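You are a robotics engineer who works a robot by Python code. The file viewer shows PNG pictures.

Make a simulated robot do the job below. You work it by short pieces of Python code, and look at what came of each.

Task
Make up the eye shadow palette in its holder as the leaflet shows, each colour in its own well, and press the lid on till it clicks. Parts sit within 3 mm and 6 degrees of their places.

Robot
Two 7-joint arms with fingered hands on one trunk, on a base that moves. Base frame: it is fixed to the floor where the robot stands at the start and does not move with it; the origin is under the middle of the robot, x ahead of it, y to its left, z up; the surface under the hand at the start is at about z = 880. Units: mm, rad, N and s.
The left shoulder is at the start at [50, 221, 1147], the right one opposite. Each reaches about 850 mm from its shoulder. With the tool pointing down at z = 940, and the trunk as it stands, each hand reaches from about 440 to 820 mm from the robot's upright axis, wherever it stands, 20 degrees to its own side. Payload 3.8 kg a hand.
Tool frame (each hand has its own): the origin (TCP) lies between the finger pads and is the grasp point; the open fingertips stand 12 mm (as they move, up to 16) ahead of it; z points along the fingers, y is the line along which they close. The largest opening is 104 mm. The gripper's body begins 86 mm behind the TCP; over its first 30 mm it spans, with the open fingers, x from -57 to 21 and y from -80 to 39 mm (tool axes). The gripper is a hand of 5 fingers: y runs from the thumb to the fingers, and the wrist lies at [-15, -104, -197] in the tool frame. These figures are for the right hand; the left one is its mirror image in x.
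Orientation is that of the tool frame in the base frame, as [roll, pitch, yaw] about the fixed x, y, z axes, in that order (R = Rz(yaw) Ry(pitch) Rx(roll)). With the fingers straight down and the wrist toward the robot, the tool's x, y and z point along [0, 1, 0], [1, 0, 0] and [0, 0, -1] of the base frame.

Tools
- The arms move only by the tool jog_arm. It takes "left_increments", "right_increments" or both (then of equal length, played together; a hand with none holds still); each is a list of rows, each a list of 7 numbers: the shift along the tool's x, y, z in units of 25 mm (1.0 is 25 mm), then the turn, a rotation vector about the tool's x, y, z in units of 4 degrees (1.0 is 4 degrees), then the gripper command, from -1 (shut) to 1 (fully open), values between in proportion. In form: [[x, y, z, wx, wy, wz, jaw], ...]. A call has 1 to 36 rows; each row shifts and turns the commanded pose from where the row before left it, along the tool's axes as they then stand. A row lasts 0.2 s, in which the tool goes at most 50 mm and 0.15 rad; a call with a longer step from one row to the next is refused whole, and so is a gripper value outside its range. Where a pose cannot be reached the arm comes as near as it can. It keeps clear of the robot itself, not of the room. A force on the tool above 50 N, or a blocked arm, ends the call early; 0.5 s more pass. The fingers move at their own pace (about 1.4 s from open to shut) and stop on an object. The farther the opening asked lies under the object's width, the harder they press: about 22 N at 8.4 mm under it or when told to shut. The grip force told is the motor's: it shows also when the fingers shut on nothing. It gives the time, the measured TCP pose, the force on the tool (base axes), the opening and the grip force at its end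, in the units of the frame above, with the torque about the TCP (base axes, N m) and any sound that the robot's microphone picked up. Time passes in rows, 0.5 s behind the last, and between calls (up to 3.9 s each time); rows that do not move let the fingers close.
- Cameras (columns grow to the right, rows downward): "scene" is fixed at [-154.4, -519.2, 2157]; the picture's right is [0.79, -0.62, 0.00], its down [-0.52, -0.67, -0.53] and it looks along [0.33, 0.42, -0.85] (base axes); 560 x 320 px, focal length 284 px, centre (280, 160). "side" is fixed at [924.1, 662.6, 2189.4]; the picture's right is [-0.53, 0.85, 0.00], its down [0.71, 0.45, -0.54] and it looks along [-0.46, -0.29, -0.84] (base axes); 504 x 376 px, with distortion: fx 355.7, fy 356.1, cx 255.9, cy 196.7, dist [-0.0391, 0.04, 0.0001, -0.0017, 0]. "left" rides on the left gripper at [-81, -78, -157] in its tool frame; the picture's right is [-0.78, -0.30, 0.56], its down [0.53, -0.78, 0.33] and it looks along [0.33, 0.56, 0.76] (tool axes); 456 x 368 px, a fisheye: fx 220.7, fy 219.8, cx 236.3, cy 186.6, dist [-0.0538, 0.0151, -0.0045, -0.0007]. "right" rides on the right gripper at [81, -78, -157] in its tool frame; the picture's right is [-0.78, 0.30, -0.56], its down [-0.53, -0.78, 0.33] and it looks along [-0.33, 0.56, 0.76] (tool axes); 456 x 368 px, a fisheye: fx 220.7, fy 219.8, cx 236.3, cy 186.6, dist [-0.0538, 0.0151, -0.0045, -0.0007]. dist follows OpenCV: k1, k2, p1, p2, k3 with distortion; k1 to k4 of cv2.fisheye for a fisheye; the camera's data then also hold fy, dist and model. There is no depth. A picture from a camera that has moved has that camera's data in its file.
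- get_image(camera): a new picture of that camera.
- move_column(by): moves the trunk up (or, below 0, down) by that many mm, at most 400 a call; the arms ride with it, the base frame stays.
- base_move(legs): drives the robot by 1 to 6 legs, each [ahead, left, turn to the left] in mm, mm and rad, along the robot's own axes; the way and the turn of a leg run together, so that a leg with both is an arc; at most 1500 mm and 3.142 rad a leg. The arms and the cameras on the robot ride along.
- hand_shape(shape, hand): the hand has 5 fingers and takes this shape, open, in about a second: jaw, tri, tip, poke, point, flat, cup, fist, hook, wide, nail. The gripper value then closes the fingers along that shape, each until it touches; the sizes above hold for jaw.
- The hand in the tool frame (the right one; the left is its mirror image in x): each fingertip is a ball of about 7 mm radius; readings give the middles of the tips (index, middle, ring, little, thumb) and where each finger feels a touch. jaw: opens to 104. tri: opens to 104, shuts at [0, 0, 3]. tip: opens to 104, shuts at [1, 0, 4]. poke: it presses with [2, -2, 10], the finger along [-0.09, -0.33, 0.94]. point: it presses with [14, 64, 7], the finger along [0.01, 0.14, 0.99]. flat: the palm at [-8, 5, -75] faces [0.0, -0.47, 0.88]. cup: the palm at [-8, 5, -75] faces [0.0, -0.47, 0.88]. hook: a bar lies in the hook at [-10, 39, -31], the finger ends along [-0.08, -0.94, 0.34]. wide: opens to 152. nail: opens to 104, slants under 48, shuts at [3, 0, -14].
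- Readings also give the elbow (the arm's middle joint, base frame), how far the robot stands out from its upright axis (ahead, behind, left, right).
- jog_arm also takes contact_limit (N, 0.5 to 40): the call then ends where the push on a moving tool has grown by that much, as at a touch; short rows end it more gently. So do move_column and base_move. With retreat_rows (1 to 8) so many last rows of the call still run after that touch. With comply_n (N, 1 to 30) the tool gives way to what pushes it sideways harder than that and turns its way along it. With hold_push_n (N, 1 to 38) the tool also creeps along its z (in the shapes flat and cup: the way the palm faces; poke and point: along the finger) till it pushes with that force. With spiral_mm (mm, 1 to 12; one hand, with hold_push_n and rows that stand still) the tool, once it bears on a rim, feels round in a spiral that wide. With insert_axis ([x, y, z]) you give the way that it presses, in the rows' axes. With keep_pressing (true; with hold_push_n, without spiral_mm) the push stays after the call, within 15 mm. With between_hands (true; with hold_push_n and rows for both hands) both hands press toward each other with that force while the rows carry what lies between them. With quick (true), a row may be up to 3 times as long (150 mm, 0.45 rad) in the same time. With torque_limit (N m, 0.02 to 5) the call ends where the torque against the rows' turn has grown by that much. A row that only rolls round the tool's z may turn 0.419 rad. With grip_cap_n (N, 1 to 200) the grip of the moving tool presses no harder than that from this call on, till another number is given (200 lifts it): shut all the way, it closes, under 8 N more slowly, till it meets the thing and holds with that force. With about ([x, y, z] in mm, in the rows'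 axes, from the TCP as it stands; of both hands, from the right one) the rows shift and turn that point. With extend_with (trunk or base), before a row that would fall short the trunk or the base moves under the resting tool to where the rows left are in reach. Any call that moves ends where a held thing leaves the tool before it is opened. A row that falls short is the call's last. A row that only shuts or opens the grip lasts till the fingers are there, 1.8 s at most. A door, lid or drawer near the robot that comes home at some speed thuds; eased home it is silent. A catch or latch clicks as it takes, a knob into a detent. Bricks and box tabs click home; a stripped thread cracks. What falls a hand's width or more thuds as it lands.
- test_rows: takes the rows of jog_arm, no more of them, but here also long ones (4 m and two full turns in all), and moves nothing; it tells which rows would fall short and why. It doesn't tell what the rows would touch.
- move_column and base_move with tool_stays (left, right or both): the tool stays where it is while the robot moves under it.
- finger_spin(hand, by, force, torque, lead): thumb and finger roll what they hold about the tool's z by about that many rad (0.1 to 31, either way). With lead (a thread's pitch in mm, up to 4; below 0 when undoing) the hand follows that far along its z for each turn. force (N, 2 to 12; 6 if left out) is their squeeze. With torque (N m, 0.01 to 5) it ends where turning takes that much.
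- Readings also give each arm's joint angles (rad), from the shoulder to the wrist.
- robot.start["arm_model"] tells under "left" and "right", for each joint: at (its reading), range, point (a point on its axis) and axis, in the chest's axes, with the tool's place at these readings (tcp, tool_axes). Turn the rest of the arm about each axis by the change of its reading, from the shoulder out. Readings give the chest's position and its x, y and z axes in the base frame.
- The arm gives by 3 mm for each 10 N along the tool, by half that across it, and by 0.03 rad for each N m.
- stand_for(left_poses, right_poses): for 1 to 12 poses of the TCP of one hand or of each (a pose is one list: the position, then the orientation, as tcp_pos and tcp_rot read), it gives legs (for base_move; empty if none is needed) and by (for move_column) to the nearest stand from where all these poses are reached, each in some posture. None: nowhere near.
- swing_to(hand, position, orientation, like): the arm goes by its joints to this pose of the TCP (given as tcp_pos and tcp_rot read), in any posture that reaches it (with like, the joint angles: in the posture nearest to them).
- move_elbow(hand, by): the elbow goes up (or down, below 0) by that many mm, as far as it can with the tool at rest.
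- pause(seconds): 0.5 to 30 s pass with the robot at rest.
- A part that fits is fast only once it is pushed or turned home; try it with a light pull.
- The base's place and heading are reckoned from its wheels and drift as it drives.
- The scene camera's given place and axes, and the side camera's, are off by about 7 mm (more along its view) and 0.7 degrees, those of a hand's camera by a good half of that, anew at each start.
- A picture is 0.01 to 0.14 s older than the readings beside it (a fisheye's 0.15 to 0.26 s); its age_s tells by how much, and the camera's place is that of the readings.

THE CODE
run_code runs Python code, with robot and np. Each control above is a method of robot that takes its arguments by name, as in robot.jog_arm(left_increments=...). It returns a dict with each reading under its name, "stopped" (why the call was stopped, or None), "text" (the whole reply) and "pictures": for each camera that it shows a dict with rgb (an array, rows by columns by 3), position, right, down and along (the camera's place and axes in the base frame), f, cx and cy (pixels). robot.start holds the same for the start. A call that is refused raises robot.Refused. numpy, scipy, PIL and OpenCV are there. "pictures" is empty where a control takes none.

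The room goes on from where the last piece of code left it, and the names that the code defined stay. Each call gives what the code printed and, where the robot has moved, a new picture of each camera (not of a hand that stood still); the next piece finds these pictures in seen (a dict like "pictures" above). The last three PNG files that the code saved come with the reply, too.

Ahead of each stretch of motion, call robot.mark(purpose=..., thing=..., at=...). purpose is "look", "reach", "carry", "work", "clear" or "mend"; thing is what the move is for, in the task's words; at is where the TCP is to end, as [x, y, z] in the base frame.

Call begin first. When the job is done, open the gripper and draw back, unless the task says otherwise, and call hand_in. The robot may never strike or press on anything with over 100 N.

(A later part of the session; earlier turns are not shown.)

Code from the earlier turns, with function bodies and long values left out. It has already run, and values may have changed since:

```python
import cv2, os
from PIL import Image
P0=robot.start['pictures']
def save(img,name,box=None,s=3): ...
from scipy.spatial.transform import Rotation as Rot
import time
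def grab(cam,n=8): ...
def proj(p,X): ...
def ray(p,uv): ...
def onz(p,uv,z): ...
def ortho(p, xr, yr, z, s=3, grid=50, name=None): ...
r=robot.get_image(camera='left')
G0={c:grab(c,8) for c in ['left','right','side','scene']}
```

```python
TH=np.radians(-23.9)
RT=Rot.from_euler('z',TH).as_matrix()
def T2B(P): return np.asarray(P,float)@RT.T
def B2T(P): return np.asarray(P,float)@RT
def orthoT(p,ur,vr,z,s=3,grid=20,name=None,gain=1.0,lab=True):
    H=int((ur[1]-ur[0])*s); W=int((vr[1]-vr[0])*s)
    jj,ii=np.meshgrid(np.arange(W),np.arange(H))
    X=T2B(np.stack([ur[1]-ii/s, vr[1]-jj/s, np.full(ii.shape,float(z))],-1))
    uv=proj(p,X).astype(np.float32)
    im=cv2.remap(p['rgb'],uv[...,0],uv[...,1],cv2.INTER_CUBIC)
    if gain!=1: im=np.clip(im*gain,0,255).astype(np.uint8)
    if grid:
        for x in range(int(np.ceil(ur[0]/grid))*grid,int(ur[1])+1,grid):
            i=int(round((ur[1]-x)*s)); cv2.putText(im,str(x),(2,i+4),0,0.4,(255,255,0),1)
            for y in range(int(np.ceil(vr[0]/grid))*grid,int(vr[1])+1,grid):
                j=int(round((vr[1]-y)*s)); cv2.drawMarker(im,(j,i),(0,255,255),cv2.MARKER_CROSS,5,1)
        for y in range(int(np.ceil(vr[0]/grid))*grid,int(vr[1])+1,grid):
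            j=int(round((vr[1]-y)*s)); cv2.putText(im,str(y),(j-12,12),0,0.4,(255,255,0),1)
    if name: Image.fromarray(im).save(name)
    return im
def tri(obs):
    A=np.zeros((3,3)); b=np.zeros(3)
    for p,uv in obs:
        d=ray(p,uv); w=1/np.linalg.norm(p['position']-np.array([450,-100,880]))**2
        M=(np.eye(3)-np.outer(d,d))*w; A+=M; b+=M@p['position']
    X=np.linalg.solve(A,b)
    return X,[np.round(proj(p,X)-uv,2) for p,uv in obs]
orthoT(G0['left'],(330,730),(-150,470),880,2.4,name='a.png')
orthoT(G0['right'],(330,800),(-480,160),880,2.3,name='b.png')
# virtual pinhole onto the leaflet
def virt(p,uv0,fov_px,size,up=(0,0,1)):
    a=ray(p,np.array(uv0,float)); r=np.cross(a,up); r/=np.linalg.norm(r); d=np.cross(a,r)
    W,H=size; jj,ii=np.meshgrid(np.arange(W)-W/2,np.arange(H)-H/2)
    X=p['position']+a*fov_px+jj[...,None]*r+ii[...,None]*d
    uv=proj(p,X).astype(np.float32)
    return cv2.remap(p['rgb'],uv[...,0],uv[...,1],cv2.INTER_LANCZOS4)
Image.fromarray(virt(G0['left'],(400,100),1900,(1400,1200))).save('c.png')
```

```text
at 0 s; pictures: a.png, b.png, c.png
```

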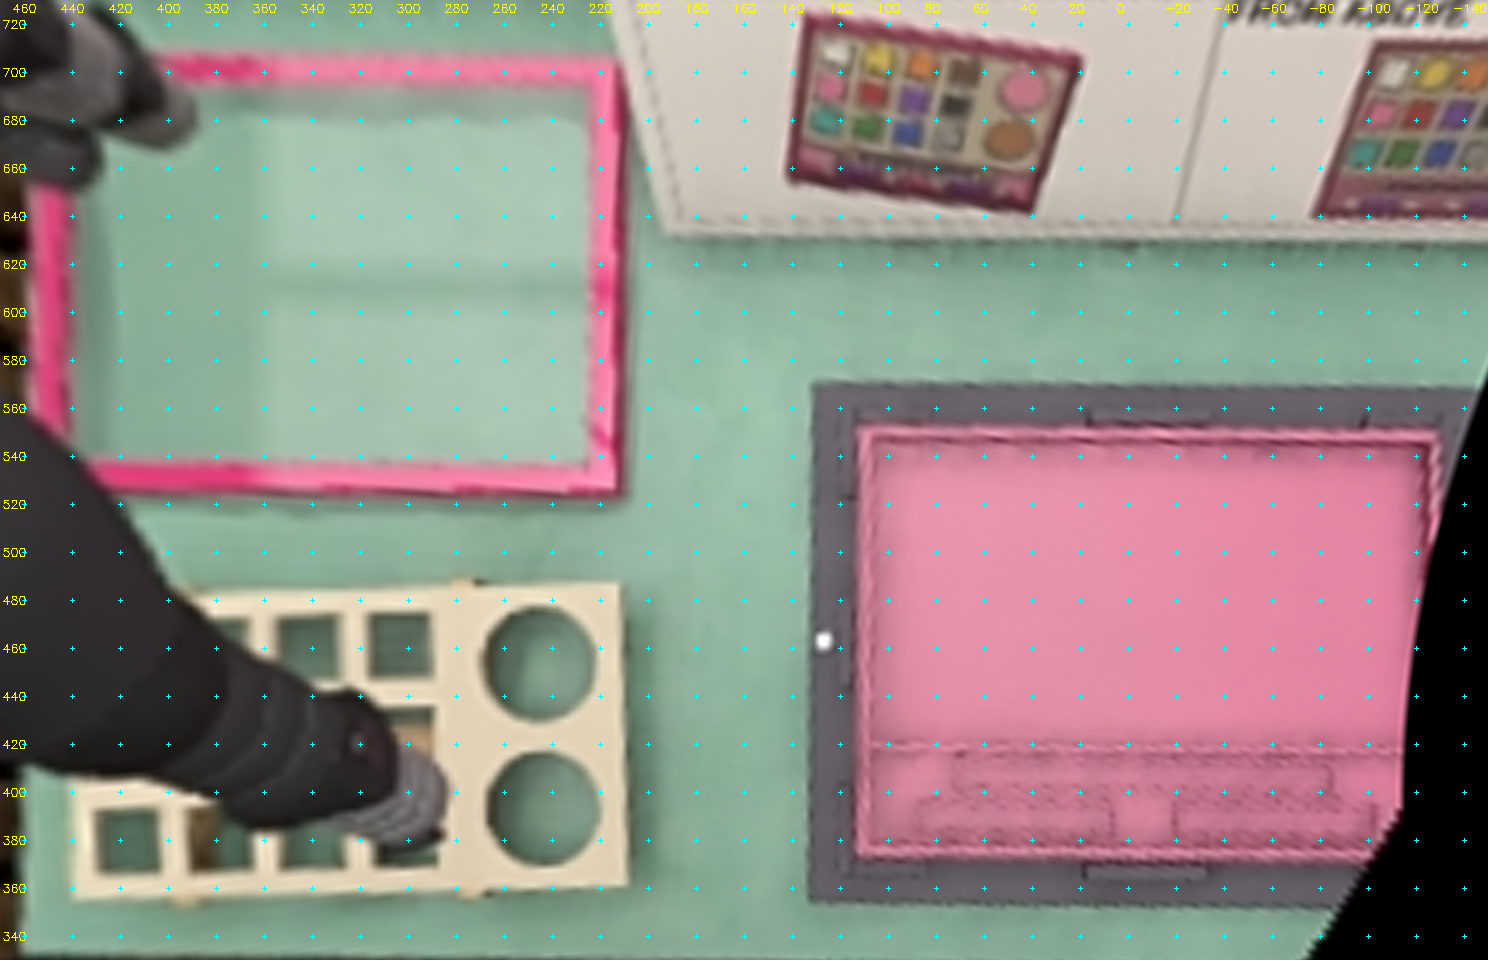

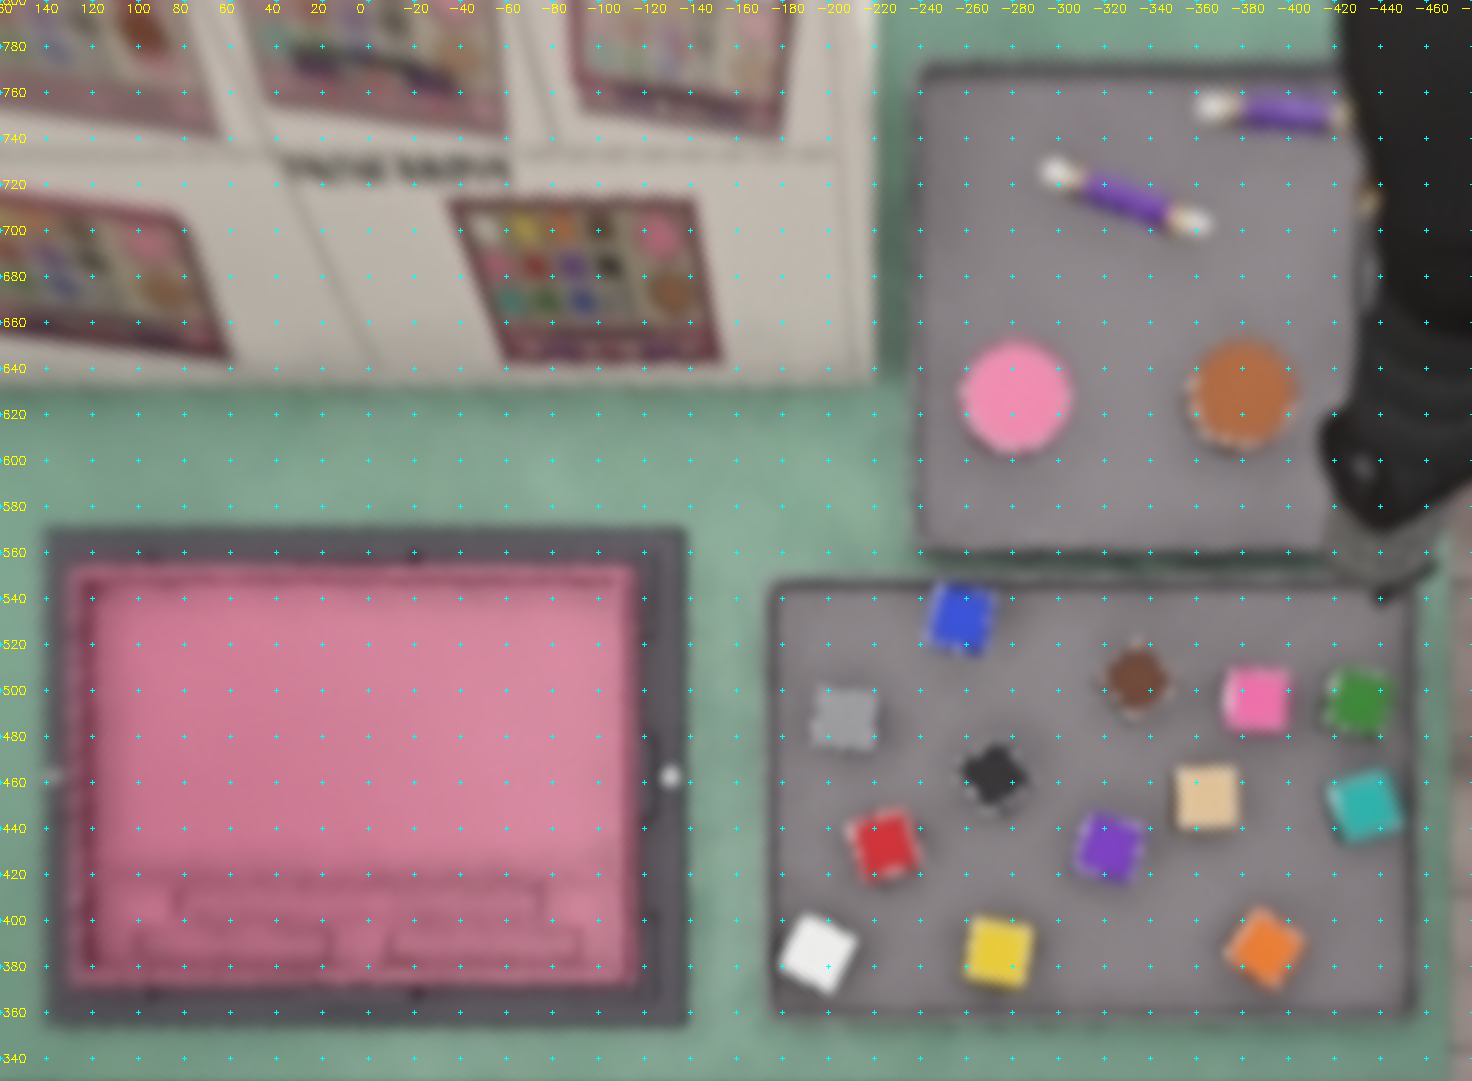

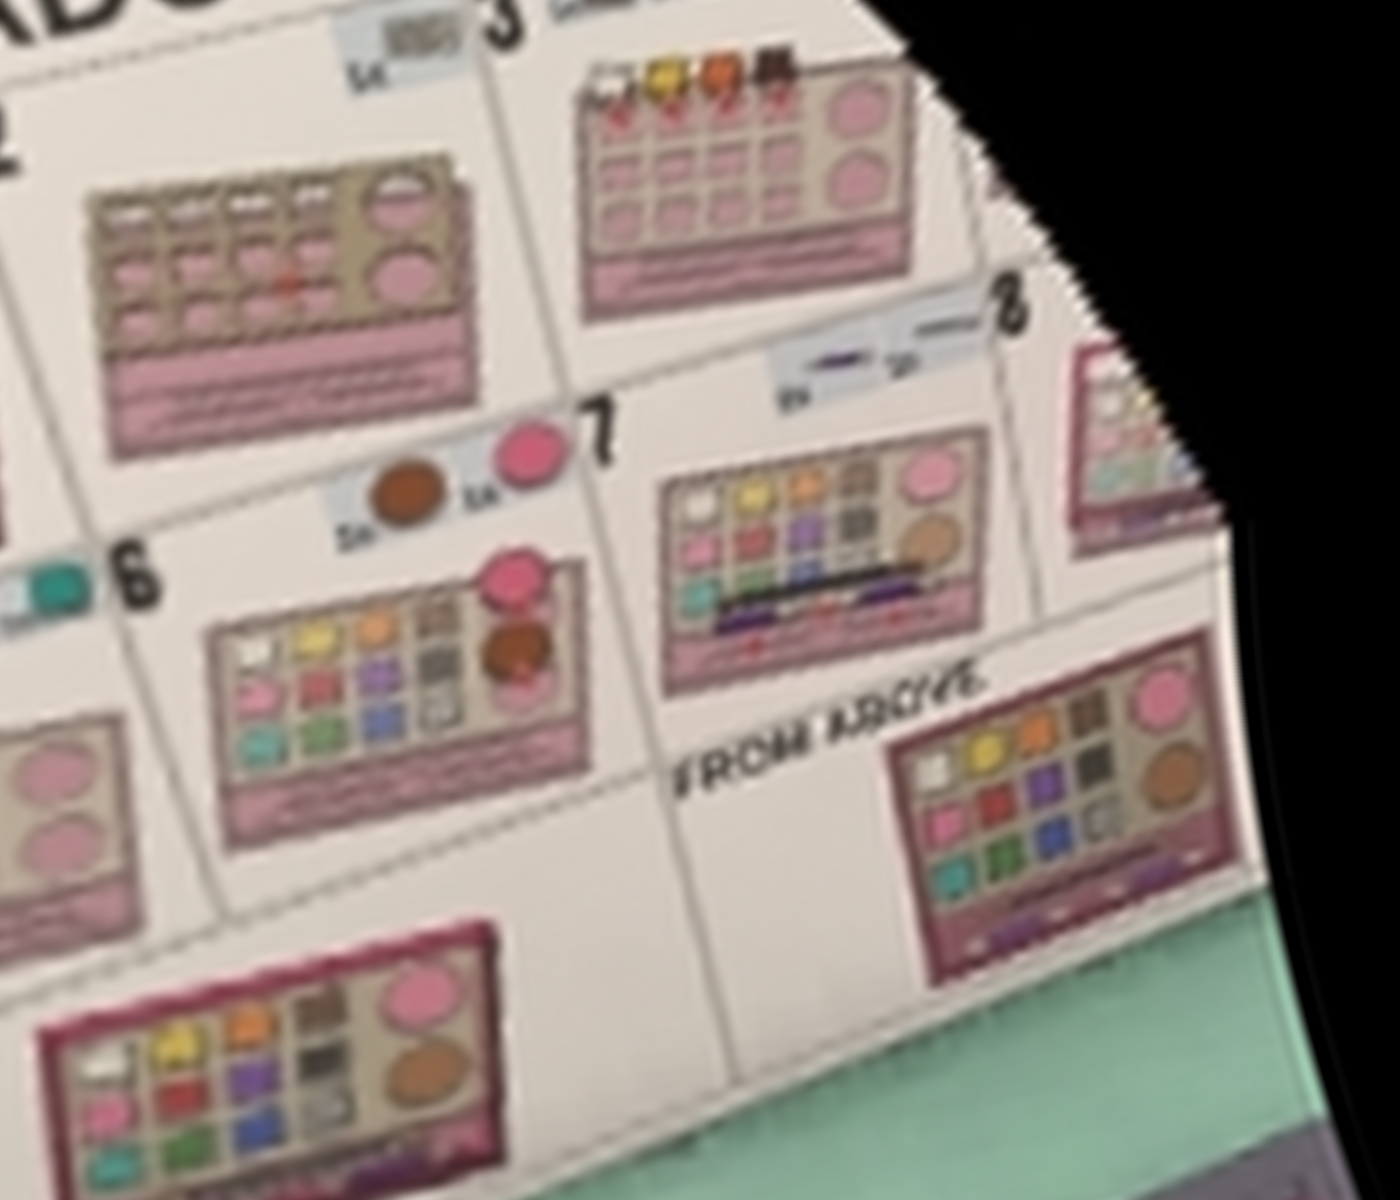

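```python
orthoT(G0['side'],(320,740),(-160,480),880,2.3,name='a.png')
orthoT(G0['scene'],(320,740),(-160,520),880,2.2,name='b.png')
a=orthoT(G0['scene'],(330,800),(-490,-150),880,2.2); b=orthoT(G0['side'],(330,800),(-490,-150),880,2.2)
Image.fromarray(np.hstack([a,b])).save('c.png')
```

```text
at 0 s; pictures: a.png, b.png, c.png
```

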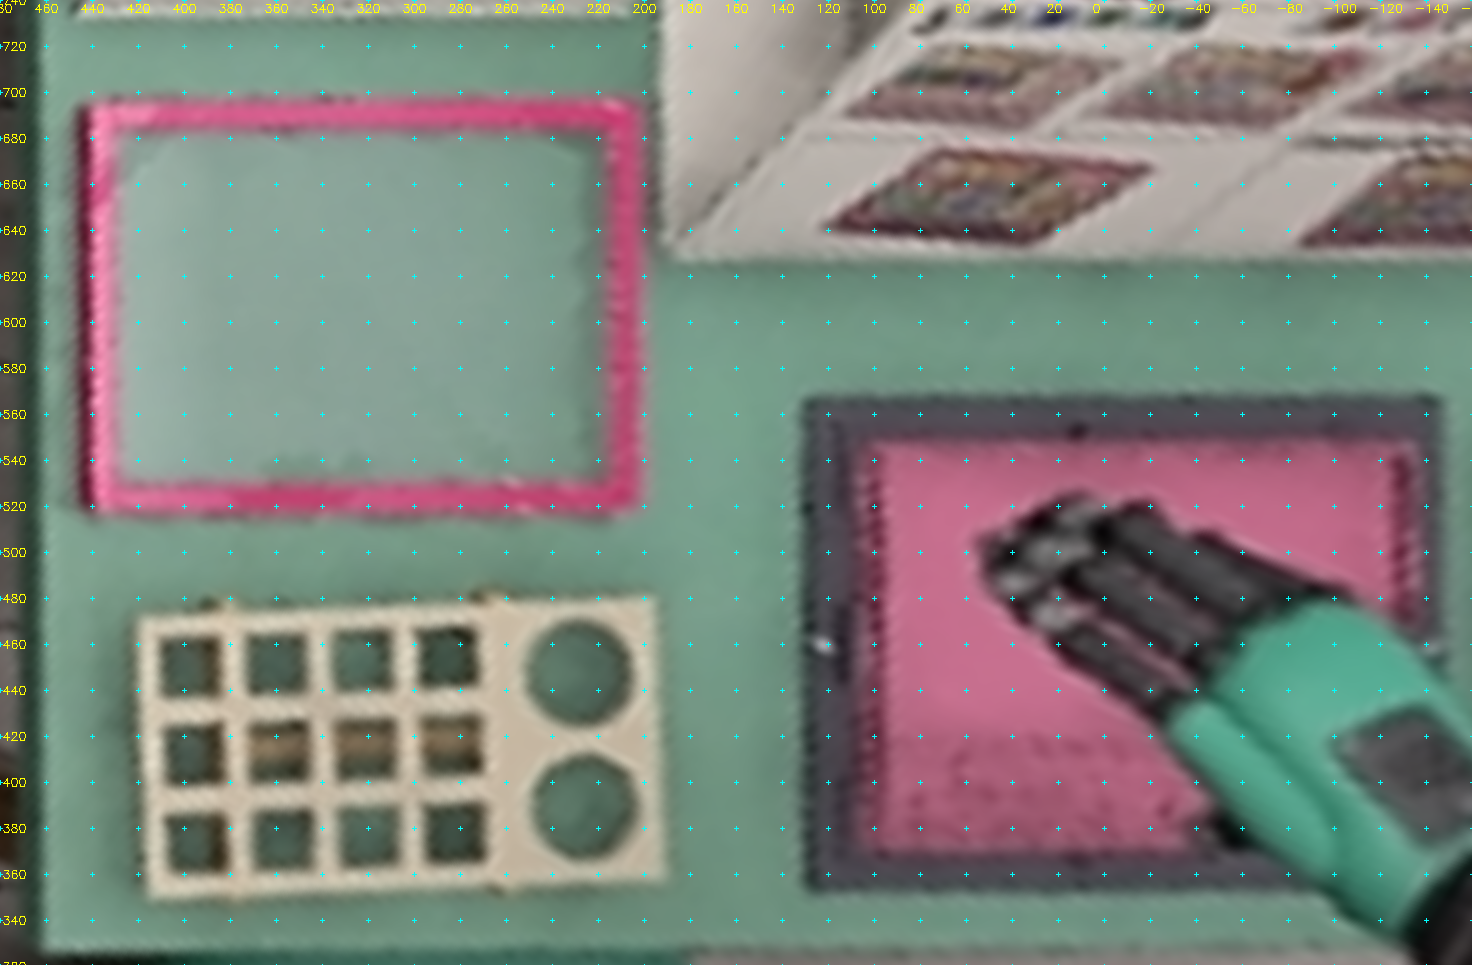

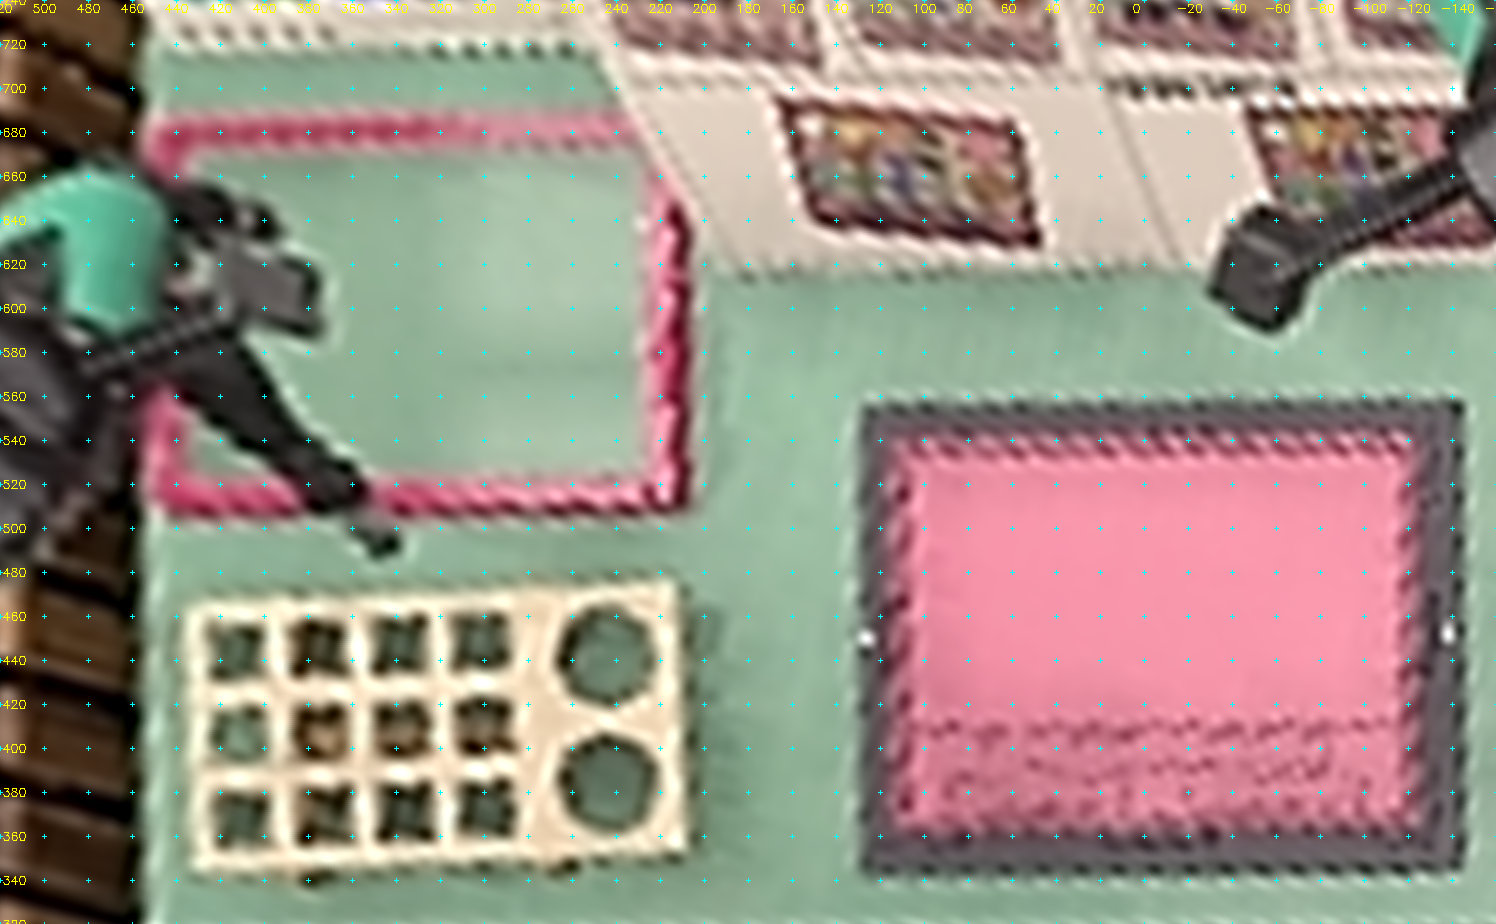

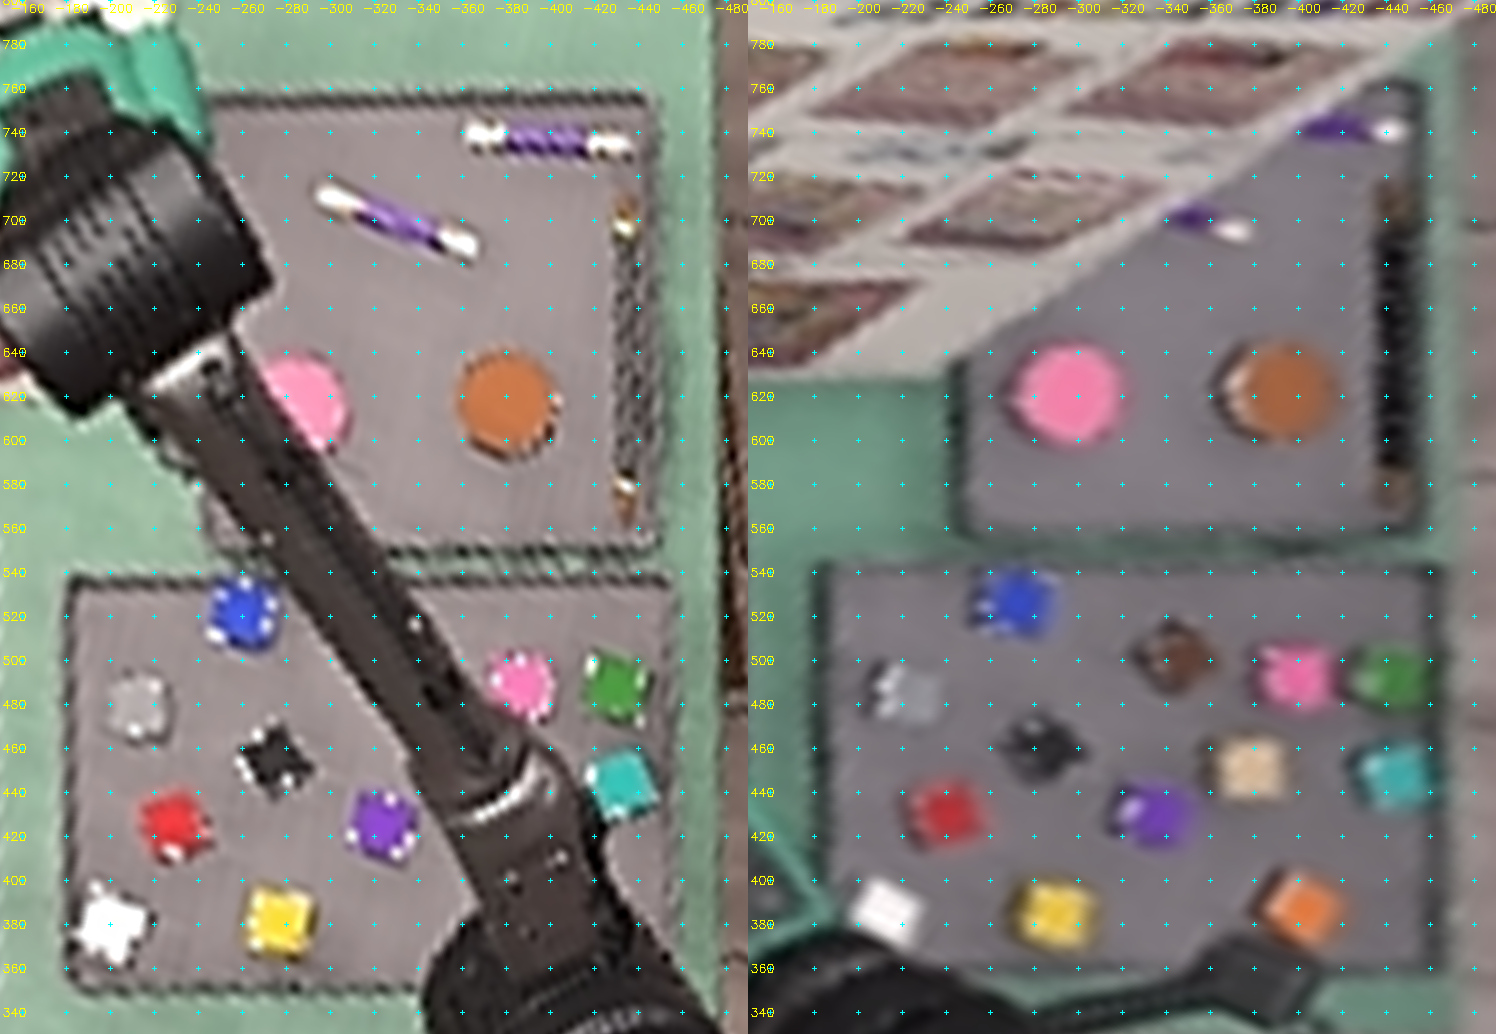

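```python
from scipy.optimize import least_squares
def px(c,u,v,z=880,G=G0): return proj(G[c],T2B([u,v,z]))
pts={
'hFL':{'left':(571,132),'right':(571,140),'side':(568,131),'scene':(556,128)},
'hNL':{'left':(354,133),'right':(354,140),'side':(352,131),'scene':(341,130)},
'hFR':{'right':(571,-139),'side':(568,-147),'scene':(559,-146)},
'hNR':{'right':(354,-139),'scene':(342,-146)},
'dL':{'left':(463.5,127),'right':(462.5,137),'side':(460,122),'scene':(450,126)},
'dR':{'right':(462.5,-131.5),'scene':(452,-138)},
'iFR':{'left':(487,212),'side':(480,196),'scene':(476,214)},
'iNR':{'left':(361,208),'side':(357,190),'scene':(353,207)},
'iNL':{'left':(356,440),'side':(349,415),'scene':(344,432)},
'iFL':{'side':(472,420),'scene':(466,437)},
'lidNRin':{'left':(537,225),'side':(529,216),'scene':(523,226)},
'lidFRin':{'left':(693,225),'side':(683,215)},
'bFL':{'left':(552,112),'right':(554,130),'side':(549,101),'scene':(543,116)},
'bNL':{'left':(373,113),'right':(372,130),'side':(370,101)},
'yellow':{'right':(386.5,-275),'side':(385,-291),'scene':(382,-277)},
'pinkR':{'right':(627.5,-282),'side':(620.5,-297)},
'brownR':{'right':(629,-382),'side':(622,-396),'scene':(617,-380)},
'red':{'right':(432.5,-225),'side':(430,-241),'scene':(425,-228)},
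'teal':{'right':(450,-434),'side':(447,-447),'scene':(443,-433)},
'trFL':{'right':(549,-174),'side':(545,-183),'scene':(538,-180)},
'trNR':{'right':(356,-456),'side':(358,-468)},
'leafL':{'left':(632,192),'side':(628,191),'scene':(615,188)},
}
cams=['left','right','side','scene']
def adj(p,d):
    q=dict(p); R=Rot.from_rotvec(d[3:6]).as_matrix()
    q['position']=p['position']+d[:3]
    for k in ['right','down','along']: q[k]=R@p[k]
    return q
names=list(pts)
def res(x):
    r=[]
    C={c:adj(G0[c],x[6*i:6*i+6]) for i,c in enumerate(cams)}
    for i,c in enumerate(cams):
        s=0.55 if i<2 else 1
        r+=list(x[6*i:6*i+3]/(4.5*s))+list(x[6*i+3:6*i+6]/(np.radians(0.45)*s))
    for j,n in enumerate(names):
        X=T2B(x[24+3*j:27+3*j])
        for c,(u,v) in pts[n].items(): r+=list((proj(C[c],X)-px(c,u,v))/0.35)
    return np.array(r)
x0=np.concatenate([np.zeros(24)]+[[*list(pts[n].values())[0],885] for n in names])
s=least_squares(res,x0)
print(s.cost,len(s.fun))
for i,c in enumerate(cams): print(c,np.round(s.x[6*i:6*i+3],1),np.round(np.degrees(s.x[6*i+3:6*i+6]),2))
for j,n in enumerate(names): print(n,np.round(s.x[24+3*j:27+3*j],1))
CAMADJ0={c:s.x[6*i:6*i+6].copy() for i,c in enumerate(cams)}
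print(robot.start['text'][-600:])
```

```text
12.538761878721752 152
left [-0.3  0.8  1.8] [ 0.04 -0.    0.29]
right [-0.5 -0.9 -1.4] [-0.11  0.09 -0.05]
side [ 1.5  0.1 -0.5] [-0.11 -0.14 -0.26]
scene [ 1.1  0.1 -0.6] [ 0.11 -0.39 -0.38]
hFL [569.5 133.2 883.2]
hNL [353.8 133.6 883.4]
hFR [ 568.5 -143.   885.4]
hNR [ 353.6 -141.   878.4]
dL [462.  127.5 887.2]
dR [ 461.4 -135.8  887.3]
iFR [483.6 207.9 899.9]
iNR [362.7 203.3 899.7]
iNL [356.4 425.2 900.5]
iFL [476.3 429.2 900.5]
lidNRin [532.7 223.  893.3]
lidFRin [683.7 222.8 895.2]
bFL [548.3 112.6 896.9]
bNL [374.2 112.7 897. ]
yellow [ 387.3 -275.9  895.7]
pinkR [ 619.7 -283.   895.6]
brownR [ 620.4 -379.1  897. ]
red [ 431.6 -227.6  894.3]
teal [ 448.1 -430.1  894.8]
trFL [ 546.2 -177.6  887.1]
trNR [ 357.8 -451.2  894.8]
leafL [629.6 193.1 884. ]
ht_ft_force: [0.0, 0.6, -0.8]
right_moment: [0.01, -0.01, 0.0]
right_gripper_width: 103.5
right_grip_force: 0.1
right_shape: jaw
right_fingertips: [[6.2, 58.0, 2.5], [-11.3, 59.8, 4.5], [-27.6, 59.0, -0.3], [-42.6, 57.4, -19.5], [-0.5, -58.8, 1.8]]
right_joint angles: [0.456, 1.424, 0.668, 1.827, 1.517, -1.929, 0.175]
right_elbow: [78.3, -513.9, 1131.7]
trunk travel left (down, up): [-225.0, 231.0]
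robot x, y, heading: [-3.3, -1.1, 0.001]
stands out: [588.0, 322.0, 359.0, 572.0]
chest position: [11.8, -1.0, 1151.9]
chest axes: [[0.99, 0.0, -0.1411], [0.0, 1.0, 0.0001], [0.1411, -0.0001, 0.99]]
at 0 s; pictures: none, as the robot has not moved
```

```python
from scipy.spatial.transform import Slerp
def Rd(psi,tx=0,ty=0):
    # fingers down, tool y along table direction psi (deg); optional tilts about tool x / y (deg)
    a=np.radians(psi)+TH
    R=np.array([[-np.sin(a),np.cos(a),0],[np.cos(a),np.sin(a),0],[0,0,-1.]]).T
    return R@Rot.from_euler('xy',[tx,ty],degrees=True).as_matrix()
def Rof(rpy): return Rot.from_euler('xyz',rpy).as_matrix()
def rpy(R): return Rot.from_matrix(R).as_euler('xyz')
LAST=dict(robot.start)
def meas(h,r=None):
    r=r or LAST
    return np.array(r[h+'_tcp_pos'],float),Rof(r[h+'_tcp_rot'])
def row(p0,R0,p1,R1,g):
    return list(R0.T@(p1-p0)/25)+list(np.degrees(Rot.from_matrix(R0.T@R1).as_rotvec())/4)+[float(g)]
def test(h,poses):
    p,R=meas(h); rows=[]
    for q,S in poses:
        rows.append(row(p,R,q,S,1)); p,R=q,S
    try:
        r=robot.test_rows(**{h+'_increments':rows})
        return r
    except robot.Refused as e: return {'text':'REFUSED '+str(e)}
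for psi in [0,-45,-90]:
    r=test('left',[(T2B([420,332,980]),Rd(psi)),(T2B([420,332,900]),Rd(psi)),(T2B([420,332,950]),Rd(psi)),(T2B([483,12,950]),Rd(psi)),(T2B([483,12,895]),Rd(psi))])
    print(psi,r['text'])
print(r.keys())
for psi in [-45,0,45,90,135]:
    r=test('right',[(T2B([387,-276,980]),Rd(psi)),(T2B([387,-276,895]),Rd(psi)),(T2B([387,-200,895]),Rd(psi)),(T2B([387,-390,895]),Rd(psi)),(T2B([500,-430,895]),Rd(psi)),(T2B([520,90,900]),Rd(psi)),(T2B([445,90,900]),Rd(psi)),(T2B([445,-20,900]),Rd(psi)),(T2B([385,-50,900]),Rd(psi)),(T2B([385,50,900]),Rd(psi))])
    print(psi,r['text'])
```

```text
0 every row is in reach
left fingertips at the last pose, as now bent (base frame): [[497.0, -214.0, 891.0], [505.0, -199.0, 890.0], [513.0, -184.0, 894.0], [516.0, -169.0, 913.0], [392.0, -162.0, 893.0]]
-45 left hand would fall short: row 1, 2, 3, 4 (row 1: joint 7 at its end (1 is at the shoulder); short by 65.0 mm and 0.332 rad; another posture of the arm reaches the last pose; with extend_with the robot looks for a place from which the rows are in reach)
left fingertips at the last pose, as now bent (base frame): [[462.0, -242.0, 891.0], [478.0, -236.0, 890.0], [494.0, -231.0, 894.0], [507.0, -223.0, 913.0], [425.0, -130.0, 893.0]]
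-90 left hand would fall short: row 1, 2, 3, 4, 5 (row 1: joint 7 at its end (1 is at the shoulder); short by 123.0 mm and 1.065 rad; another posture of the arm reaches the last pose; with extend_with the robot looks for a place from which the rows are in reach)
left fingertips at the last pose, as now bent (base frame): [[417.0, -236.0, 891.0], [433.0, -244.0, 890.0], [448.0, -252.0, 894.0], [463.0, -255.0, 913.0], [470.0, -131.0, 893.0]]
dict_keys(['stopped', 'text', 'left hand would fall short', 'left fingertips at the last pose, as now bent (base frame)', 'pictures'])
-45 right hand would fall short: row 1, 2, 3, 4, 5 (row 1: joint 4, 6 at its end (1 is at the shoulder); short by 107.0 mm and 0.471 rad; another posture of the arm reaches the last pose; with extend_with the robot looks for a place from which the rows are in reach)
right fingertips at the last pose, as now bent (base frame): [[399.0, -161.0, 898.0], [384.0, -168.0, 897.0], [368.0, -174.0, 901.0], [353.0, -178.0, 920.0], [351.0, -54.0, 899.0]]
0 right hand would fall short: row 1, 2, 3, 4, 9, 10 (row 1: joint 4 at its end (1 is at the shoulder); short by 82.0 mm and 0.122 rad; another posture of the arm reaches the last pose; with extend_with the robot looks for a place from which the rows are in reach)
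right fingertips at the last pose, as now bent (base frame): [[428.0, -127.0, 898.0], [422.0, -143.0, 897.0], [415.0, -159.0, 901.0], [407.0, -172.0, 920.0], [319.0, -85.0, 899.0]]
45 right hand would fall short: row 3, 4, 9, 10 (row 3: joint 4 at its end (1 is at the shoulder); short by 54.0 mm and 0.0 rad; the last pose is in reach with the trunk moved by 50.0 mm; with extend_with the robot looks for a place from which the rows are in reach)
right fingertips at the last pose, as now bent (base frame): [[425.0, -83.0, 898.0], [432.0, -98.0, 897.0], [438.0, -114.0, 901.0], [441.0, -129.0, 920.0], [318.0, -131.0, 899.0]]
90 every row is in reach
right fingertips at the last pose, as now bent (base frame): [[391.0, -54.0, 898.0], [407.0, -60.0, 897.0], [422.0, -67.0, 901.0], [435.0, -74.0, 920.0], [349.0, -163.0, 899.0]]
135 every row is in reach
right fingertips at the last pose, as now bent (base frame): [[346.0, -57.0, 898.0], [362.0, -50.0, 897.0], [377.0, -44.0, 901.0], [392.0, -41.0, 920.0], [394.0, -164.0, 899.0]]
at 0 s; pictures: scene, side
```

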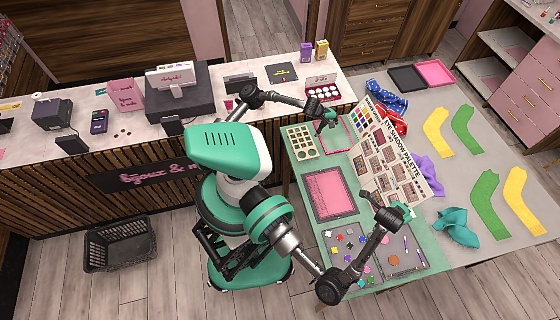

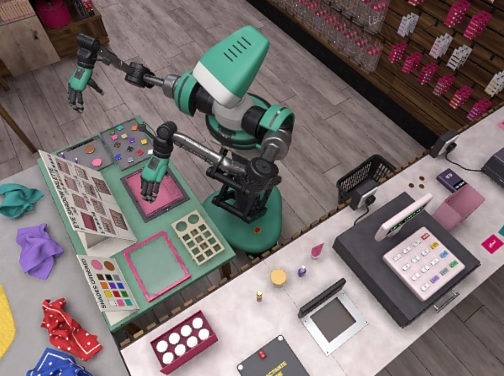

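```python
AM=robot.start['arm_model']
def _rot(a,t):
    K=np.array([[0,-a[2],a[1]],[a[2],0,-a[0]],[-a[1],a[0],0]]); return np.eye(3)+np.sin(t)*K+(1-np.cos(t))*K@K
AMn={h:dict(at=np.array(AM[h]['at']),pt=np.array(AM[h]['point']),ax=np.array(AM[h]['axis'])/np.linalg.norm(AM[h]['axis'],axis=1,keepdims=True),tcp=np.array(AM[h]['tcp']),R=Rot.from_matrix(np.array(AM[h]['tool_axes']).T).as_matrix(),rng=np.array(AM[h]['range'])) for h in AM}
def fk(h,q,chest,full=False):
    m=AMn[h]; R=chest[1].copy(); t=chest[0].copy(); P=[];A=[]
    for i in range(7):
        P.append(R@m['pt'][i]+t); A.append(R@m['ax'][i])
        Ri=_rot(m['ax'][i],q[i]-m['at'][i]); t=t+R@(m['pt'][i]-Ri@m['pt'][i]); R=R@Ri
    p=R@m['tcp']+t; Rt=R@m['R']
    return (p,Rt,np.array(P),np.array(A)) if full else (p,Rt)
def chest_of(r): return np.array(r['chest position'],float),Rot.from_matrix(np.array(r['chest axes']).T).as_matrix()
CH0=chest_of(robot.start)
for h in ['left','right']: print(fk(h,robot.start[h+'_joint angles'],CH0)[0],meas(h)[0])
def ik(h,p,R,q0,chest,it=60,w=0.15):
    m=AMn[h]; q=np.array(q0,float); lo,hi=m['rng'].T; mid=(lo+hi)/2; half=(hi-lo)/2
    for k in range(it):
        pp,RR,P,A=fk(h,q,chest,True)
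        e=np.r_[(p-pp)/300,Rot.from_matrix(R@RR.T).as_rotvec()]
        J=np.vstack([np.cross(A,pp-P).T/300,A.T])
        Ji=J.T@np.linalg.inv(J@J.T+1e-4*np.eye(6))
        x=(q-mid)/half; g=-x**7/half
        dq=Ji@e+(np.eye(7)-Ji@J)@(w*g if k<it-6 else 0*g)
        n=np.abs(dq).max(); 
        if n>0.3: dq*=0.3/n
        q=np.clip(q+dq,lo,hi)
    pp,RR,P,A=fk(h,q,chest,True)
    err=np.linalg.norm(p-pp)+300*np.linalg.norm(Rot.from_matrix(R@RR.T).as_rotvec())
    return q,err,np.minimum(q-lo,hi-q).min(),P
def stand(ahead=0,left=0,turn=0,dz=0):
    Rz=Rot.from_euler('z',turn).as_matrix()
    return Rz@CH0[0]+np.array([ahead,left,dz]),Rz@CH0[1]
qR0=np.array(robot.start['right_joint angles']); qL0=np.array(robot.start['left_joint angles'])
locs={'white':(387,-199),'yellow':(387,-276),'orange':(387,-388),'teal':(448,-430),'blue':(528,-260),'rpink':(620,-283),'app2':(742,-398),'brush':(640,-434),'wFL':(521,88),'wNL':(445,88),'wNR':(445,-25),'rF':(512,-83),'sL':(386,50),'sR':(386,-58)}
def table(h,ch,q0,locs,psis,z=897):
    print('      ',' '.join('%6d'%s for s in psis))
    for n,(u,v) in locs.items():
        out=[]
        for s in psis:
            q,e,mg,P=ik(h,T2B([u,v,z]),Rd(s),q0,ch,40)
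            out.append('%6.2f'%mg if e<3 else '     x')
        print('%6s'%n,' '.join(out))
psis=[-45,-20,0,20,45,70,90,110,135]
print('now'); table('right',stand(),qR0,locs,psis)
print('up100'); table('right',stand(dz=100),qR0,locs,psis)
print('turn, back 80, up 80'); table('right',stand(-73,32,TH,80),qR0,locs,psis)
```

```text
[ 512.29550796  -18.99198684 1152.98489315] [ 511.6  -17.2 1153.7]
[ 363.19765321 -473.89511309 1208.61160024] [ 362.4 -474.3 1208.7]
now
          -45    -20      0     20     45     70     90    110    135
 white      x      x      x      x      x   0.05   0.17   0.27   0.24
yellow      x      x      x      x   0.05   0.20   0.28   0.22   0.13
orange      x      x   0.07   0.20   0.32   0.26   0.19   0.10   0.00
  teal   0.17   0.22   0.32   0.36   0.31   0.24   0.17   0.08      x
  blue   0.09   0.17   0.20   0.29   0.44   0.39   0.33   0.28   0.17
 rpink   0.25   0.44   0.54   0.56   0.52   0.44   0.33   0.17   0.01
  app2   0.58   0.75   0.80   0.75   0.27      x      x      x      x
 brush   0.42   0.55   0.58   0.54   0.45   0.30      x      x      x
   wFL      x      x   0.20   0.41   0.47   0.58   0.67   0.55   0.36
   wNL      x      x   0.08   0.23   0.22   0.31   0.44   0.56   0.41
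   wNR   0.01   0.00   0.01      x   0.04   0.17   0.30   0.44   0.33
    rF      x   0.14   0.14   0.15   0.24   0.40   0.51   0.41   0.26
    sL      x   0.06   0.01      x      x   0.06   0.17   0.31   0.40
    sR   0.00      x      x      x      x      x   0.07   0.20   0.34
up100
          -45    -20      0     20     45     70     90    110    135
 white      x      x      x      x   0.04   0.18   0.29   0.35   0.33
yellow      x      x      x   0.04   0.18   0.32   0.33   0.30   0.26
orange   0.06   0.11   0.20   0.32   0.38   0.31   0.27   0.22   0.16
  teal   0.29   0.34   0.44   0.48   0.38   0.30   0.25   0.20   0.16
  blue   0.30   0.29   0.32   0.40   0.56   0.46   0.39   0.32   0.21
 rpink   0.40   0.63   0.68   0.73   0.64   0.51   0.38   0.24   0.08
  app2   0.76   0.92   0.95   0.74      x      x      x      x      x
 brush   0.62   0.76   0.76   0.69   0.56   0.40      x      x      x
   wFL      x   0.15   0.36   0.55   0.58   0.69   0.74   0.60   0.42
   wNL      x   0.00   0.22   0.34   0.34   0.43   0.55   0.60   0.44
   wNR      x   0.10   0.15   0.12   0.17   0.29   0.41   0.49   0.37
    rF      x   0.28   0.26   0.27   0.36   0.51   0.55   0.45   0.31
    sL      x      x   0.16   0.12   0.11   0.19   0.29   0.42   0.42
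    sR   0.00   0.02      x      x      x   0.09   0.20   0.32   0.37
turn, back 80, up 80
          -45    -20      0     20     45     70     90    110    135
 white   0.11   0.34   0.32   0.37   0.49   0.61   0.49   0.36   0.22
yellow   0.24   0.33   0.35   0.42   0.58   0.55   0.43   0.30   0.16
orange   0.42   0.44   0.50   0.61   0.59   0.46   0.33   0.20   0.08
  teal   0.54   0.74   0.80   0.76   0.63   0.44   0.27   0.12      x
  blue   0.40   0.65   0.82   0.90   0.82   0.62   0.44      x      x
 rpink   0.64   0.84   0.93   0.89   0.42      x      x      x      x
  app2      x      x      x      x      x      x      x      x      x
 brush   0.43   0.55   0.24      x      x      x      x      x      x
   wFL      x      x      x      x   0.51   0.45   0.28      x      x
   wNL      x      x   0.50   0.60   0.65   0.63   0.56   0.44   0.11
   wNR      x   0.31   0.52   0.70   0.77   0.80   0.67   0.51   0.31
    rF      x   0.47   0.67   0.83   0.90   0.78   0.62   0.44      x
    sL      x   0.18   0.38   0.59   0.66   0.78   0.73   0.59   0.41
    sR      x   0.22   0.44   0.43   0.50   0.65   0.62   0.48   0.32
at 0 s; pictures: none, as the robot has not moved
```

```python
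def fkb(h,Q,cp,cR):
    m=AMn[h]; N=len(Q); R=np.broadcast_to(cR,(N,3,3)).copy(); t=np.broadcast_to(cp,(N,3)).copy(); P=[];A=[]
    for i in range(7):
        P.append(R@m['pt'][i]+t); A.append(R@m['ax'][i])
        a=m['ax'][i]; K=np.array([[0,-a[2],a[1]],[a[2],0,-a[0]],[-a[1],a[0],0]]); th=(Q[:,i]-m['at'][i])[:,None,None]
        Ri=np.eye(3)+np.sin(th)*K+(1-np.cos(th))*(K@K)
        t=t+np.einsum('nij,nj->ni',R,m['pt'][i]-Ri@m['pt'][i]); R=R@Ri
    return R@m['tcp']+t,R@m['R'],np.stack(P,1),np.stack(A,1)
def ikb(h,p,R,q0,cp,cR,it=45,w=0.15):
    m=AMn[h]; N=len(p); Q=np.broadcast_to(q0,(N,7)).copy(); lo,hi=m['rng'].T; mid=(lo+hi)/2; half=(hi-lo)/2
    for k in range(it+1):
        pp,RR,P,A=fkb(h,Q,cp,cR)
        e=np.concatenate([(p-pp)/300,Rot.from_matrix(R@RR.transpose(0,2,1)).as_rotvec()],1)
        if k==it: break
        J=np.concatenate([np.cross(A,pp[:,None]-P)/300,A],2).transpose(0,2,1)
        Ji=J.transpose(0,2,1)@np.linalg.inv(J@J.transpose(0,2,1)+3e-4*np.eye(6))
        x=(Q-mid)/half; g=-x**7/half*(w if k<it-6 else 0)
        dq=np.einsum('nij,nj->ni',Ji,e)+g-np.einsum('nij,nj->ni',Ji@J,g)
        dq*=np.minimum(1,0.3/np.maximum(np.abs(dq).max(1),1e-9))[:,None]
        Q=np.clip(Q+dq,lo,hi)
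    err=300*np.linalg.norm(e,axis=1)
    mg=np.minimum(Q-lo,hi-Q).min(1)
    return Q,np.where(err<3,mg,-err/300),P
needR={'white':(387,-199,[65]),'yellow':(387,-276,[83]),'orange':(387,-388,[55]),'teal':(448,-430,[15]),'green':(494,-428,[-5]),'pink':(495,-387,[0]),'blue':(528,-260,[80]),'rpink':(620,-283,[45]),'app1':(705,-328,[-18]),'app2':(742,-398,[0]),'brush':(640,-434,[90]),
 'wFL':(521,88,[90]),'wNL':(445,88,[90]),'wNR':(445,-25,[90]),'wNL0':(445,88,[0]),'wM0':(483,88,[0]),'wNL2':(445,50,[0]),'rF':(512,-83,[45]),'sL':(386,50,[0]),'sR':(386,-58,[0]),'sB':(405,-4,[0]),'lid':(590,204,[10]),'lid2':(445,-130,[10])}
needL={'ins':(420,332,[0]),'ins2':(483,12,[0]),'lid':(610,456,[0]),'lid2':(462,122,[0])}
import itertools
S=list(itertools.product([0,-40,-80,-120],[-60,0,60],[0,-12,-24],[0,80,160]))
def evalS(h,need,q0,S):
    p=[];R=[];cp=[];cR=[]
    for (du,dv,tn,dz) in S:
        d=T2B([du,dv,0]); c=stand(d[0],d[1],np.radians(tn),dz)
        for n,(u,v,ps) in need.items():
            p.append(T2B([u,v,897]));R.append(Rd(ps[0]));cp.append(c[0]);cR.append(c[1])
    Q,mg,P=ikb(h,np.array(p),np.array(R),q0,np.array(cp),np.array(cR))
    return mg.reshape(len(S),-1)
t=time.time()
mR=evalS('right',needR,qR0,S); mL=evalS('left',needL,qL0,S); print(time.time()-t)
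print(list(needR),list(needL))
np.set_printoptions(linewidth=220,suppress=True,precision=2)
sc=np.minimum(np.c_[mR,mL],0.2).sum(1)
for i in np.argsort(-sc)[:10]: print(S[i],mR[i],mL[i])
print('pans only')
sc=np.minimum(mR[:,:-2],0.25).sum(1)
for i in np.argsort(-sc)[:6]: print(S[i],mR[i],mL[i])
```

```text
1.1773827075958252
['white', 'yellow', 'orange', 'teal', 'green', 'pink', 'blue', 'rpink', 'app1', 'app2', 'brush', 'wFL', 'wNL', 'wNR', 'wNL0', 'wM0', 'wNL2', 'rF', 'sL', 'sR', 'sB', 'lid', 'lid2'] ['ins', 'ins2', 'lid', 'lid2']
(0, 0, -12, 160) [ 0.36  0.45  0.47  0.68  0.69  0.62  0.54  0.83  1.    0.42 -0.25  0.75  0.81  0.68  0.43  0.49  0.45  0.63  0.38  0.22  0.37  0.32  0.29] [ 0.28  0.3  -0.26  0.19]
(0, 60, -12, 80) [ 0.29  0.37  0.38  0.53  0.64  0.62  0.45  0.7   0.89  0.41 -0.28  0.7   0.61  0.52  0.27  0.35  0.3   0.48  0.15 -0.06  0.09  0.58  0.12] [0.34 0.45 0.17 0.38]
(0, 60, -12, 160) [ 0.45  0.41  0.43  0.66  0.8   0.76  0.49  0.78  0.97 -0.1  -0.38  0.77  0.74  0.62  0.47  0.52  0.45  0.62  0.31  0.15  0.26  0.52  0.28] [0.18 0.35 0.12 0.22]
(0, -60, 0, 160) [ 0.22  0.4   0.47  0.48  0.49  0.44  0.54  0.78  0.88  0.99 -0.05  0.84  0.78  0.58  0.35  0.41  0.36  0.51  0.28  0.21  0.37  0.41  0.21] [ 0.53  0.32 -0.8   0.28]
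(0, 0, 0, 160) [ 0.28  0.4   0.42  0.57  0.58  0.56  0.48  0.73  0.92  0.8  -0.19  0.8   0.66  0.53  0.38  0.44  0.42  0.48  0.32  0.1   0.23  0.61  0.17] [ 0.4   0.34 -0.57  0.27]
(0, 60, -24, 160) [ 0.56  0.45  0.5   0.76  0.91  0.87  0.53  0.85  0.59 -0.25 -0.45  0.62  0.74  0.64  0.52  0.59  0.55  0.8   0.45  0.28  0.4   0.22  0.42] [0.06 0.31 0.34 0.15]
(0, 60, 0, 160) [ 0.38  0.36  0.38  0.58  0.67  0.63  0.43  0.68  0.97  0.43 -0.35  0.74  0.58  0.52  0.38  0.47  0.31  0.49  0.18  0.04  0.13  0.72  0.18] [ 0.28  0.17 -0.34  0.29]
(-40, -60, 0, 160) [ 0.33  0.46  0.48  0.58  0.61  0.56  0.56  0.83  0.95  0.63 -0.2   0.81  0.86  0.73  0.42  0.49  0.43  0.65  0.33  0.29  0.42  0.32  0.32] [ 0.47  0.4  -0.84  0.37]
(-40, 60, -12, 160) [ 0.56  0.43  0.46  0.71  0.86  0.85  0.5   0.82  0.6  -0.26 -0.5   0.78  0.76  0.64  0.53  0.59  0.56  0.78  0.41  0.25  0.36  0.45  0.4 ] [ 0.26  0.35 -0.19  0.29]
(-40, 0, 0, 160) [ 0.39  0.42  0.44  0.66  0.68  0.67  0.5   0.77  1.   -0.01 -0.33  0.81  0.79  0.66  0.44  0.5   0.47  0.62  0.39  0.19  0.32  0.56  0.28] [ 0.49  0.27 -0.75  0.35]
pans only
(0, -60, 0, 160) [ 0.22  0.4   0.47  0.48  0.49  0.44  0.54  0.78  0.88  0.99 -0.05  0.84  0.78  0.58  0.35  0.41  0.36  0.51  0.28  0.21  0.37  0.41  0.21] [ 0.53  0.32 -0.8   0.28]
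(0, -60, -12, 160) [ 0.32  0.49  0.52  0.53  0.57  0.52  0.6   0.89  0.94  0.7  -0.14  0.62  0.71  0.75  0.42  0.49  0.42  0.67  0.33  0.34  0.4  -0.44  0.34] [ 0.45  0.25 -0.67  0.19]
(-40, -60, 0, 160) [ 0.33  0.46  0.48  0.58  0.61  0.56  0.56  0.83  0.95  0.63 -0.2   0.81  0.86  0.73  0.42  0.49  0.43  0.65  0.33  0.29  0.42  0.32  0.32] [ 0.47  0.4  -0.84  0.37]
(-40, -60, -12, 80) [ 0.29  0.47  0.47  0.5   0.55  0.51  0.57  0.84  0.86  0.49 -0.2   0.62  0.74  0.7   0.34  0.41  0.33  0.69  0.21  0.26  0.26 -1.39  0.31] [ 0.5   0.45 -0.71  0.42]
(0, 0, -12, 160) [ 0.36  0.45  0.47  0.68  0.69  0.62  0.54  0.83  1.    0.42 -0.25  0.75  0.81  0.68  0.43  0.49  0.45  0.63  0.38  0.22  0.37  0.32  0.29] [ 0.28  0.3  -0.26  0.19]
(-80, -60, 0, 80) [ 0.3   0.43  0.43  0.55  0.59  0.54  0.52  0.77  0.87  0.35 -0.26  0.8   0.79  0.68  0.33  0.4   0.33  0.66  0.21  0.22  0.27 -1.05  0.28] [ 0.34  0.41 -0.83  0.58]
at 0 s; pictures: none, as the robot has not moved
```

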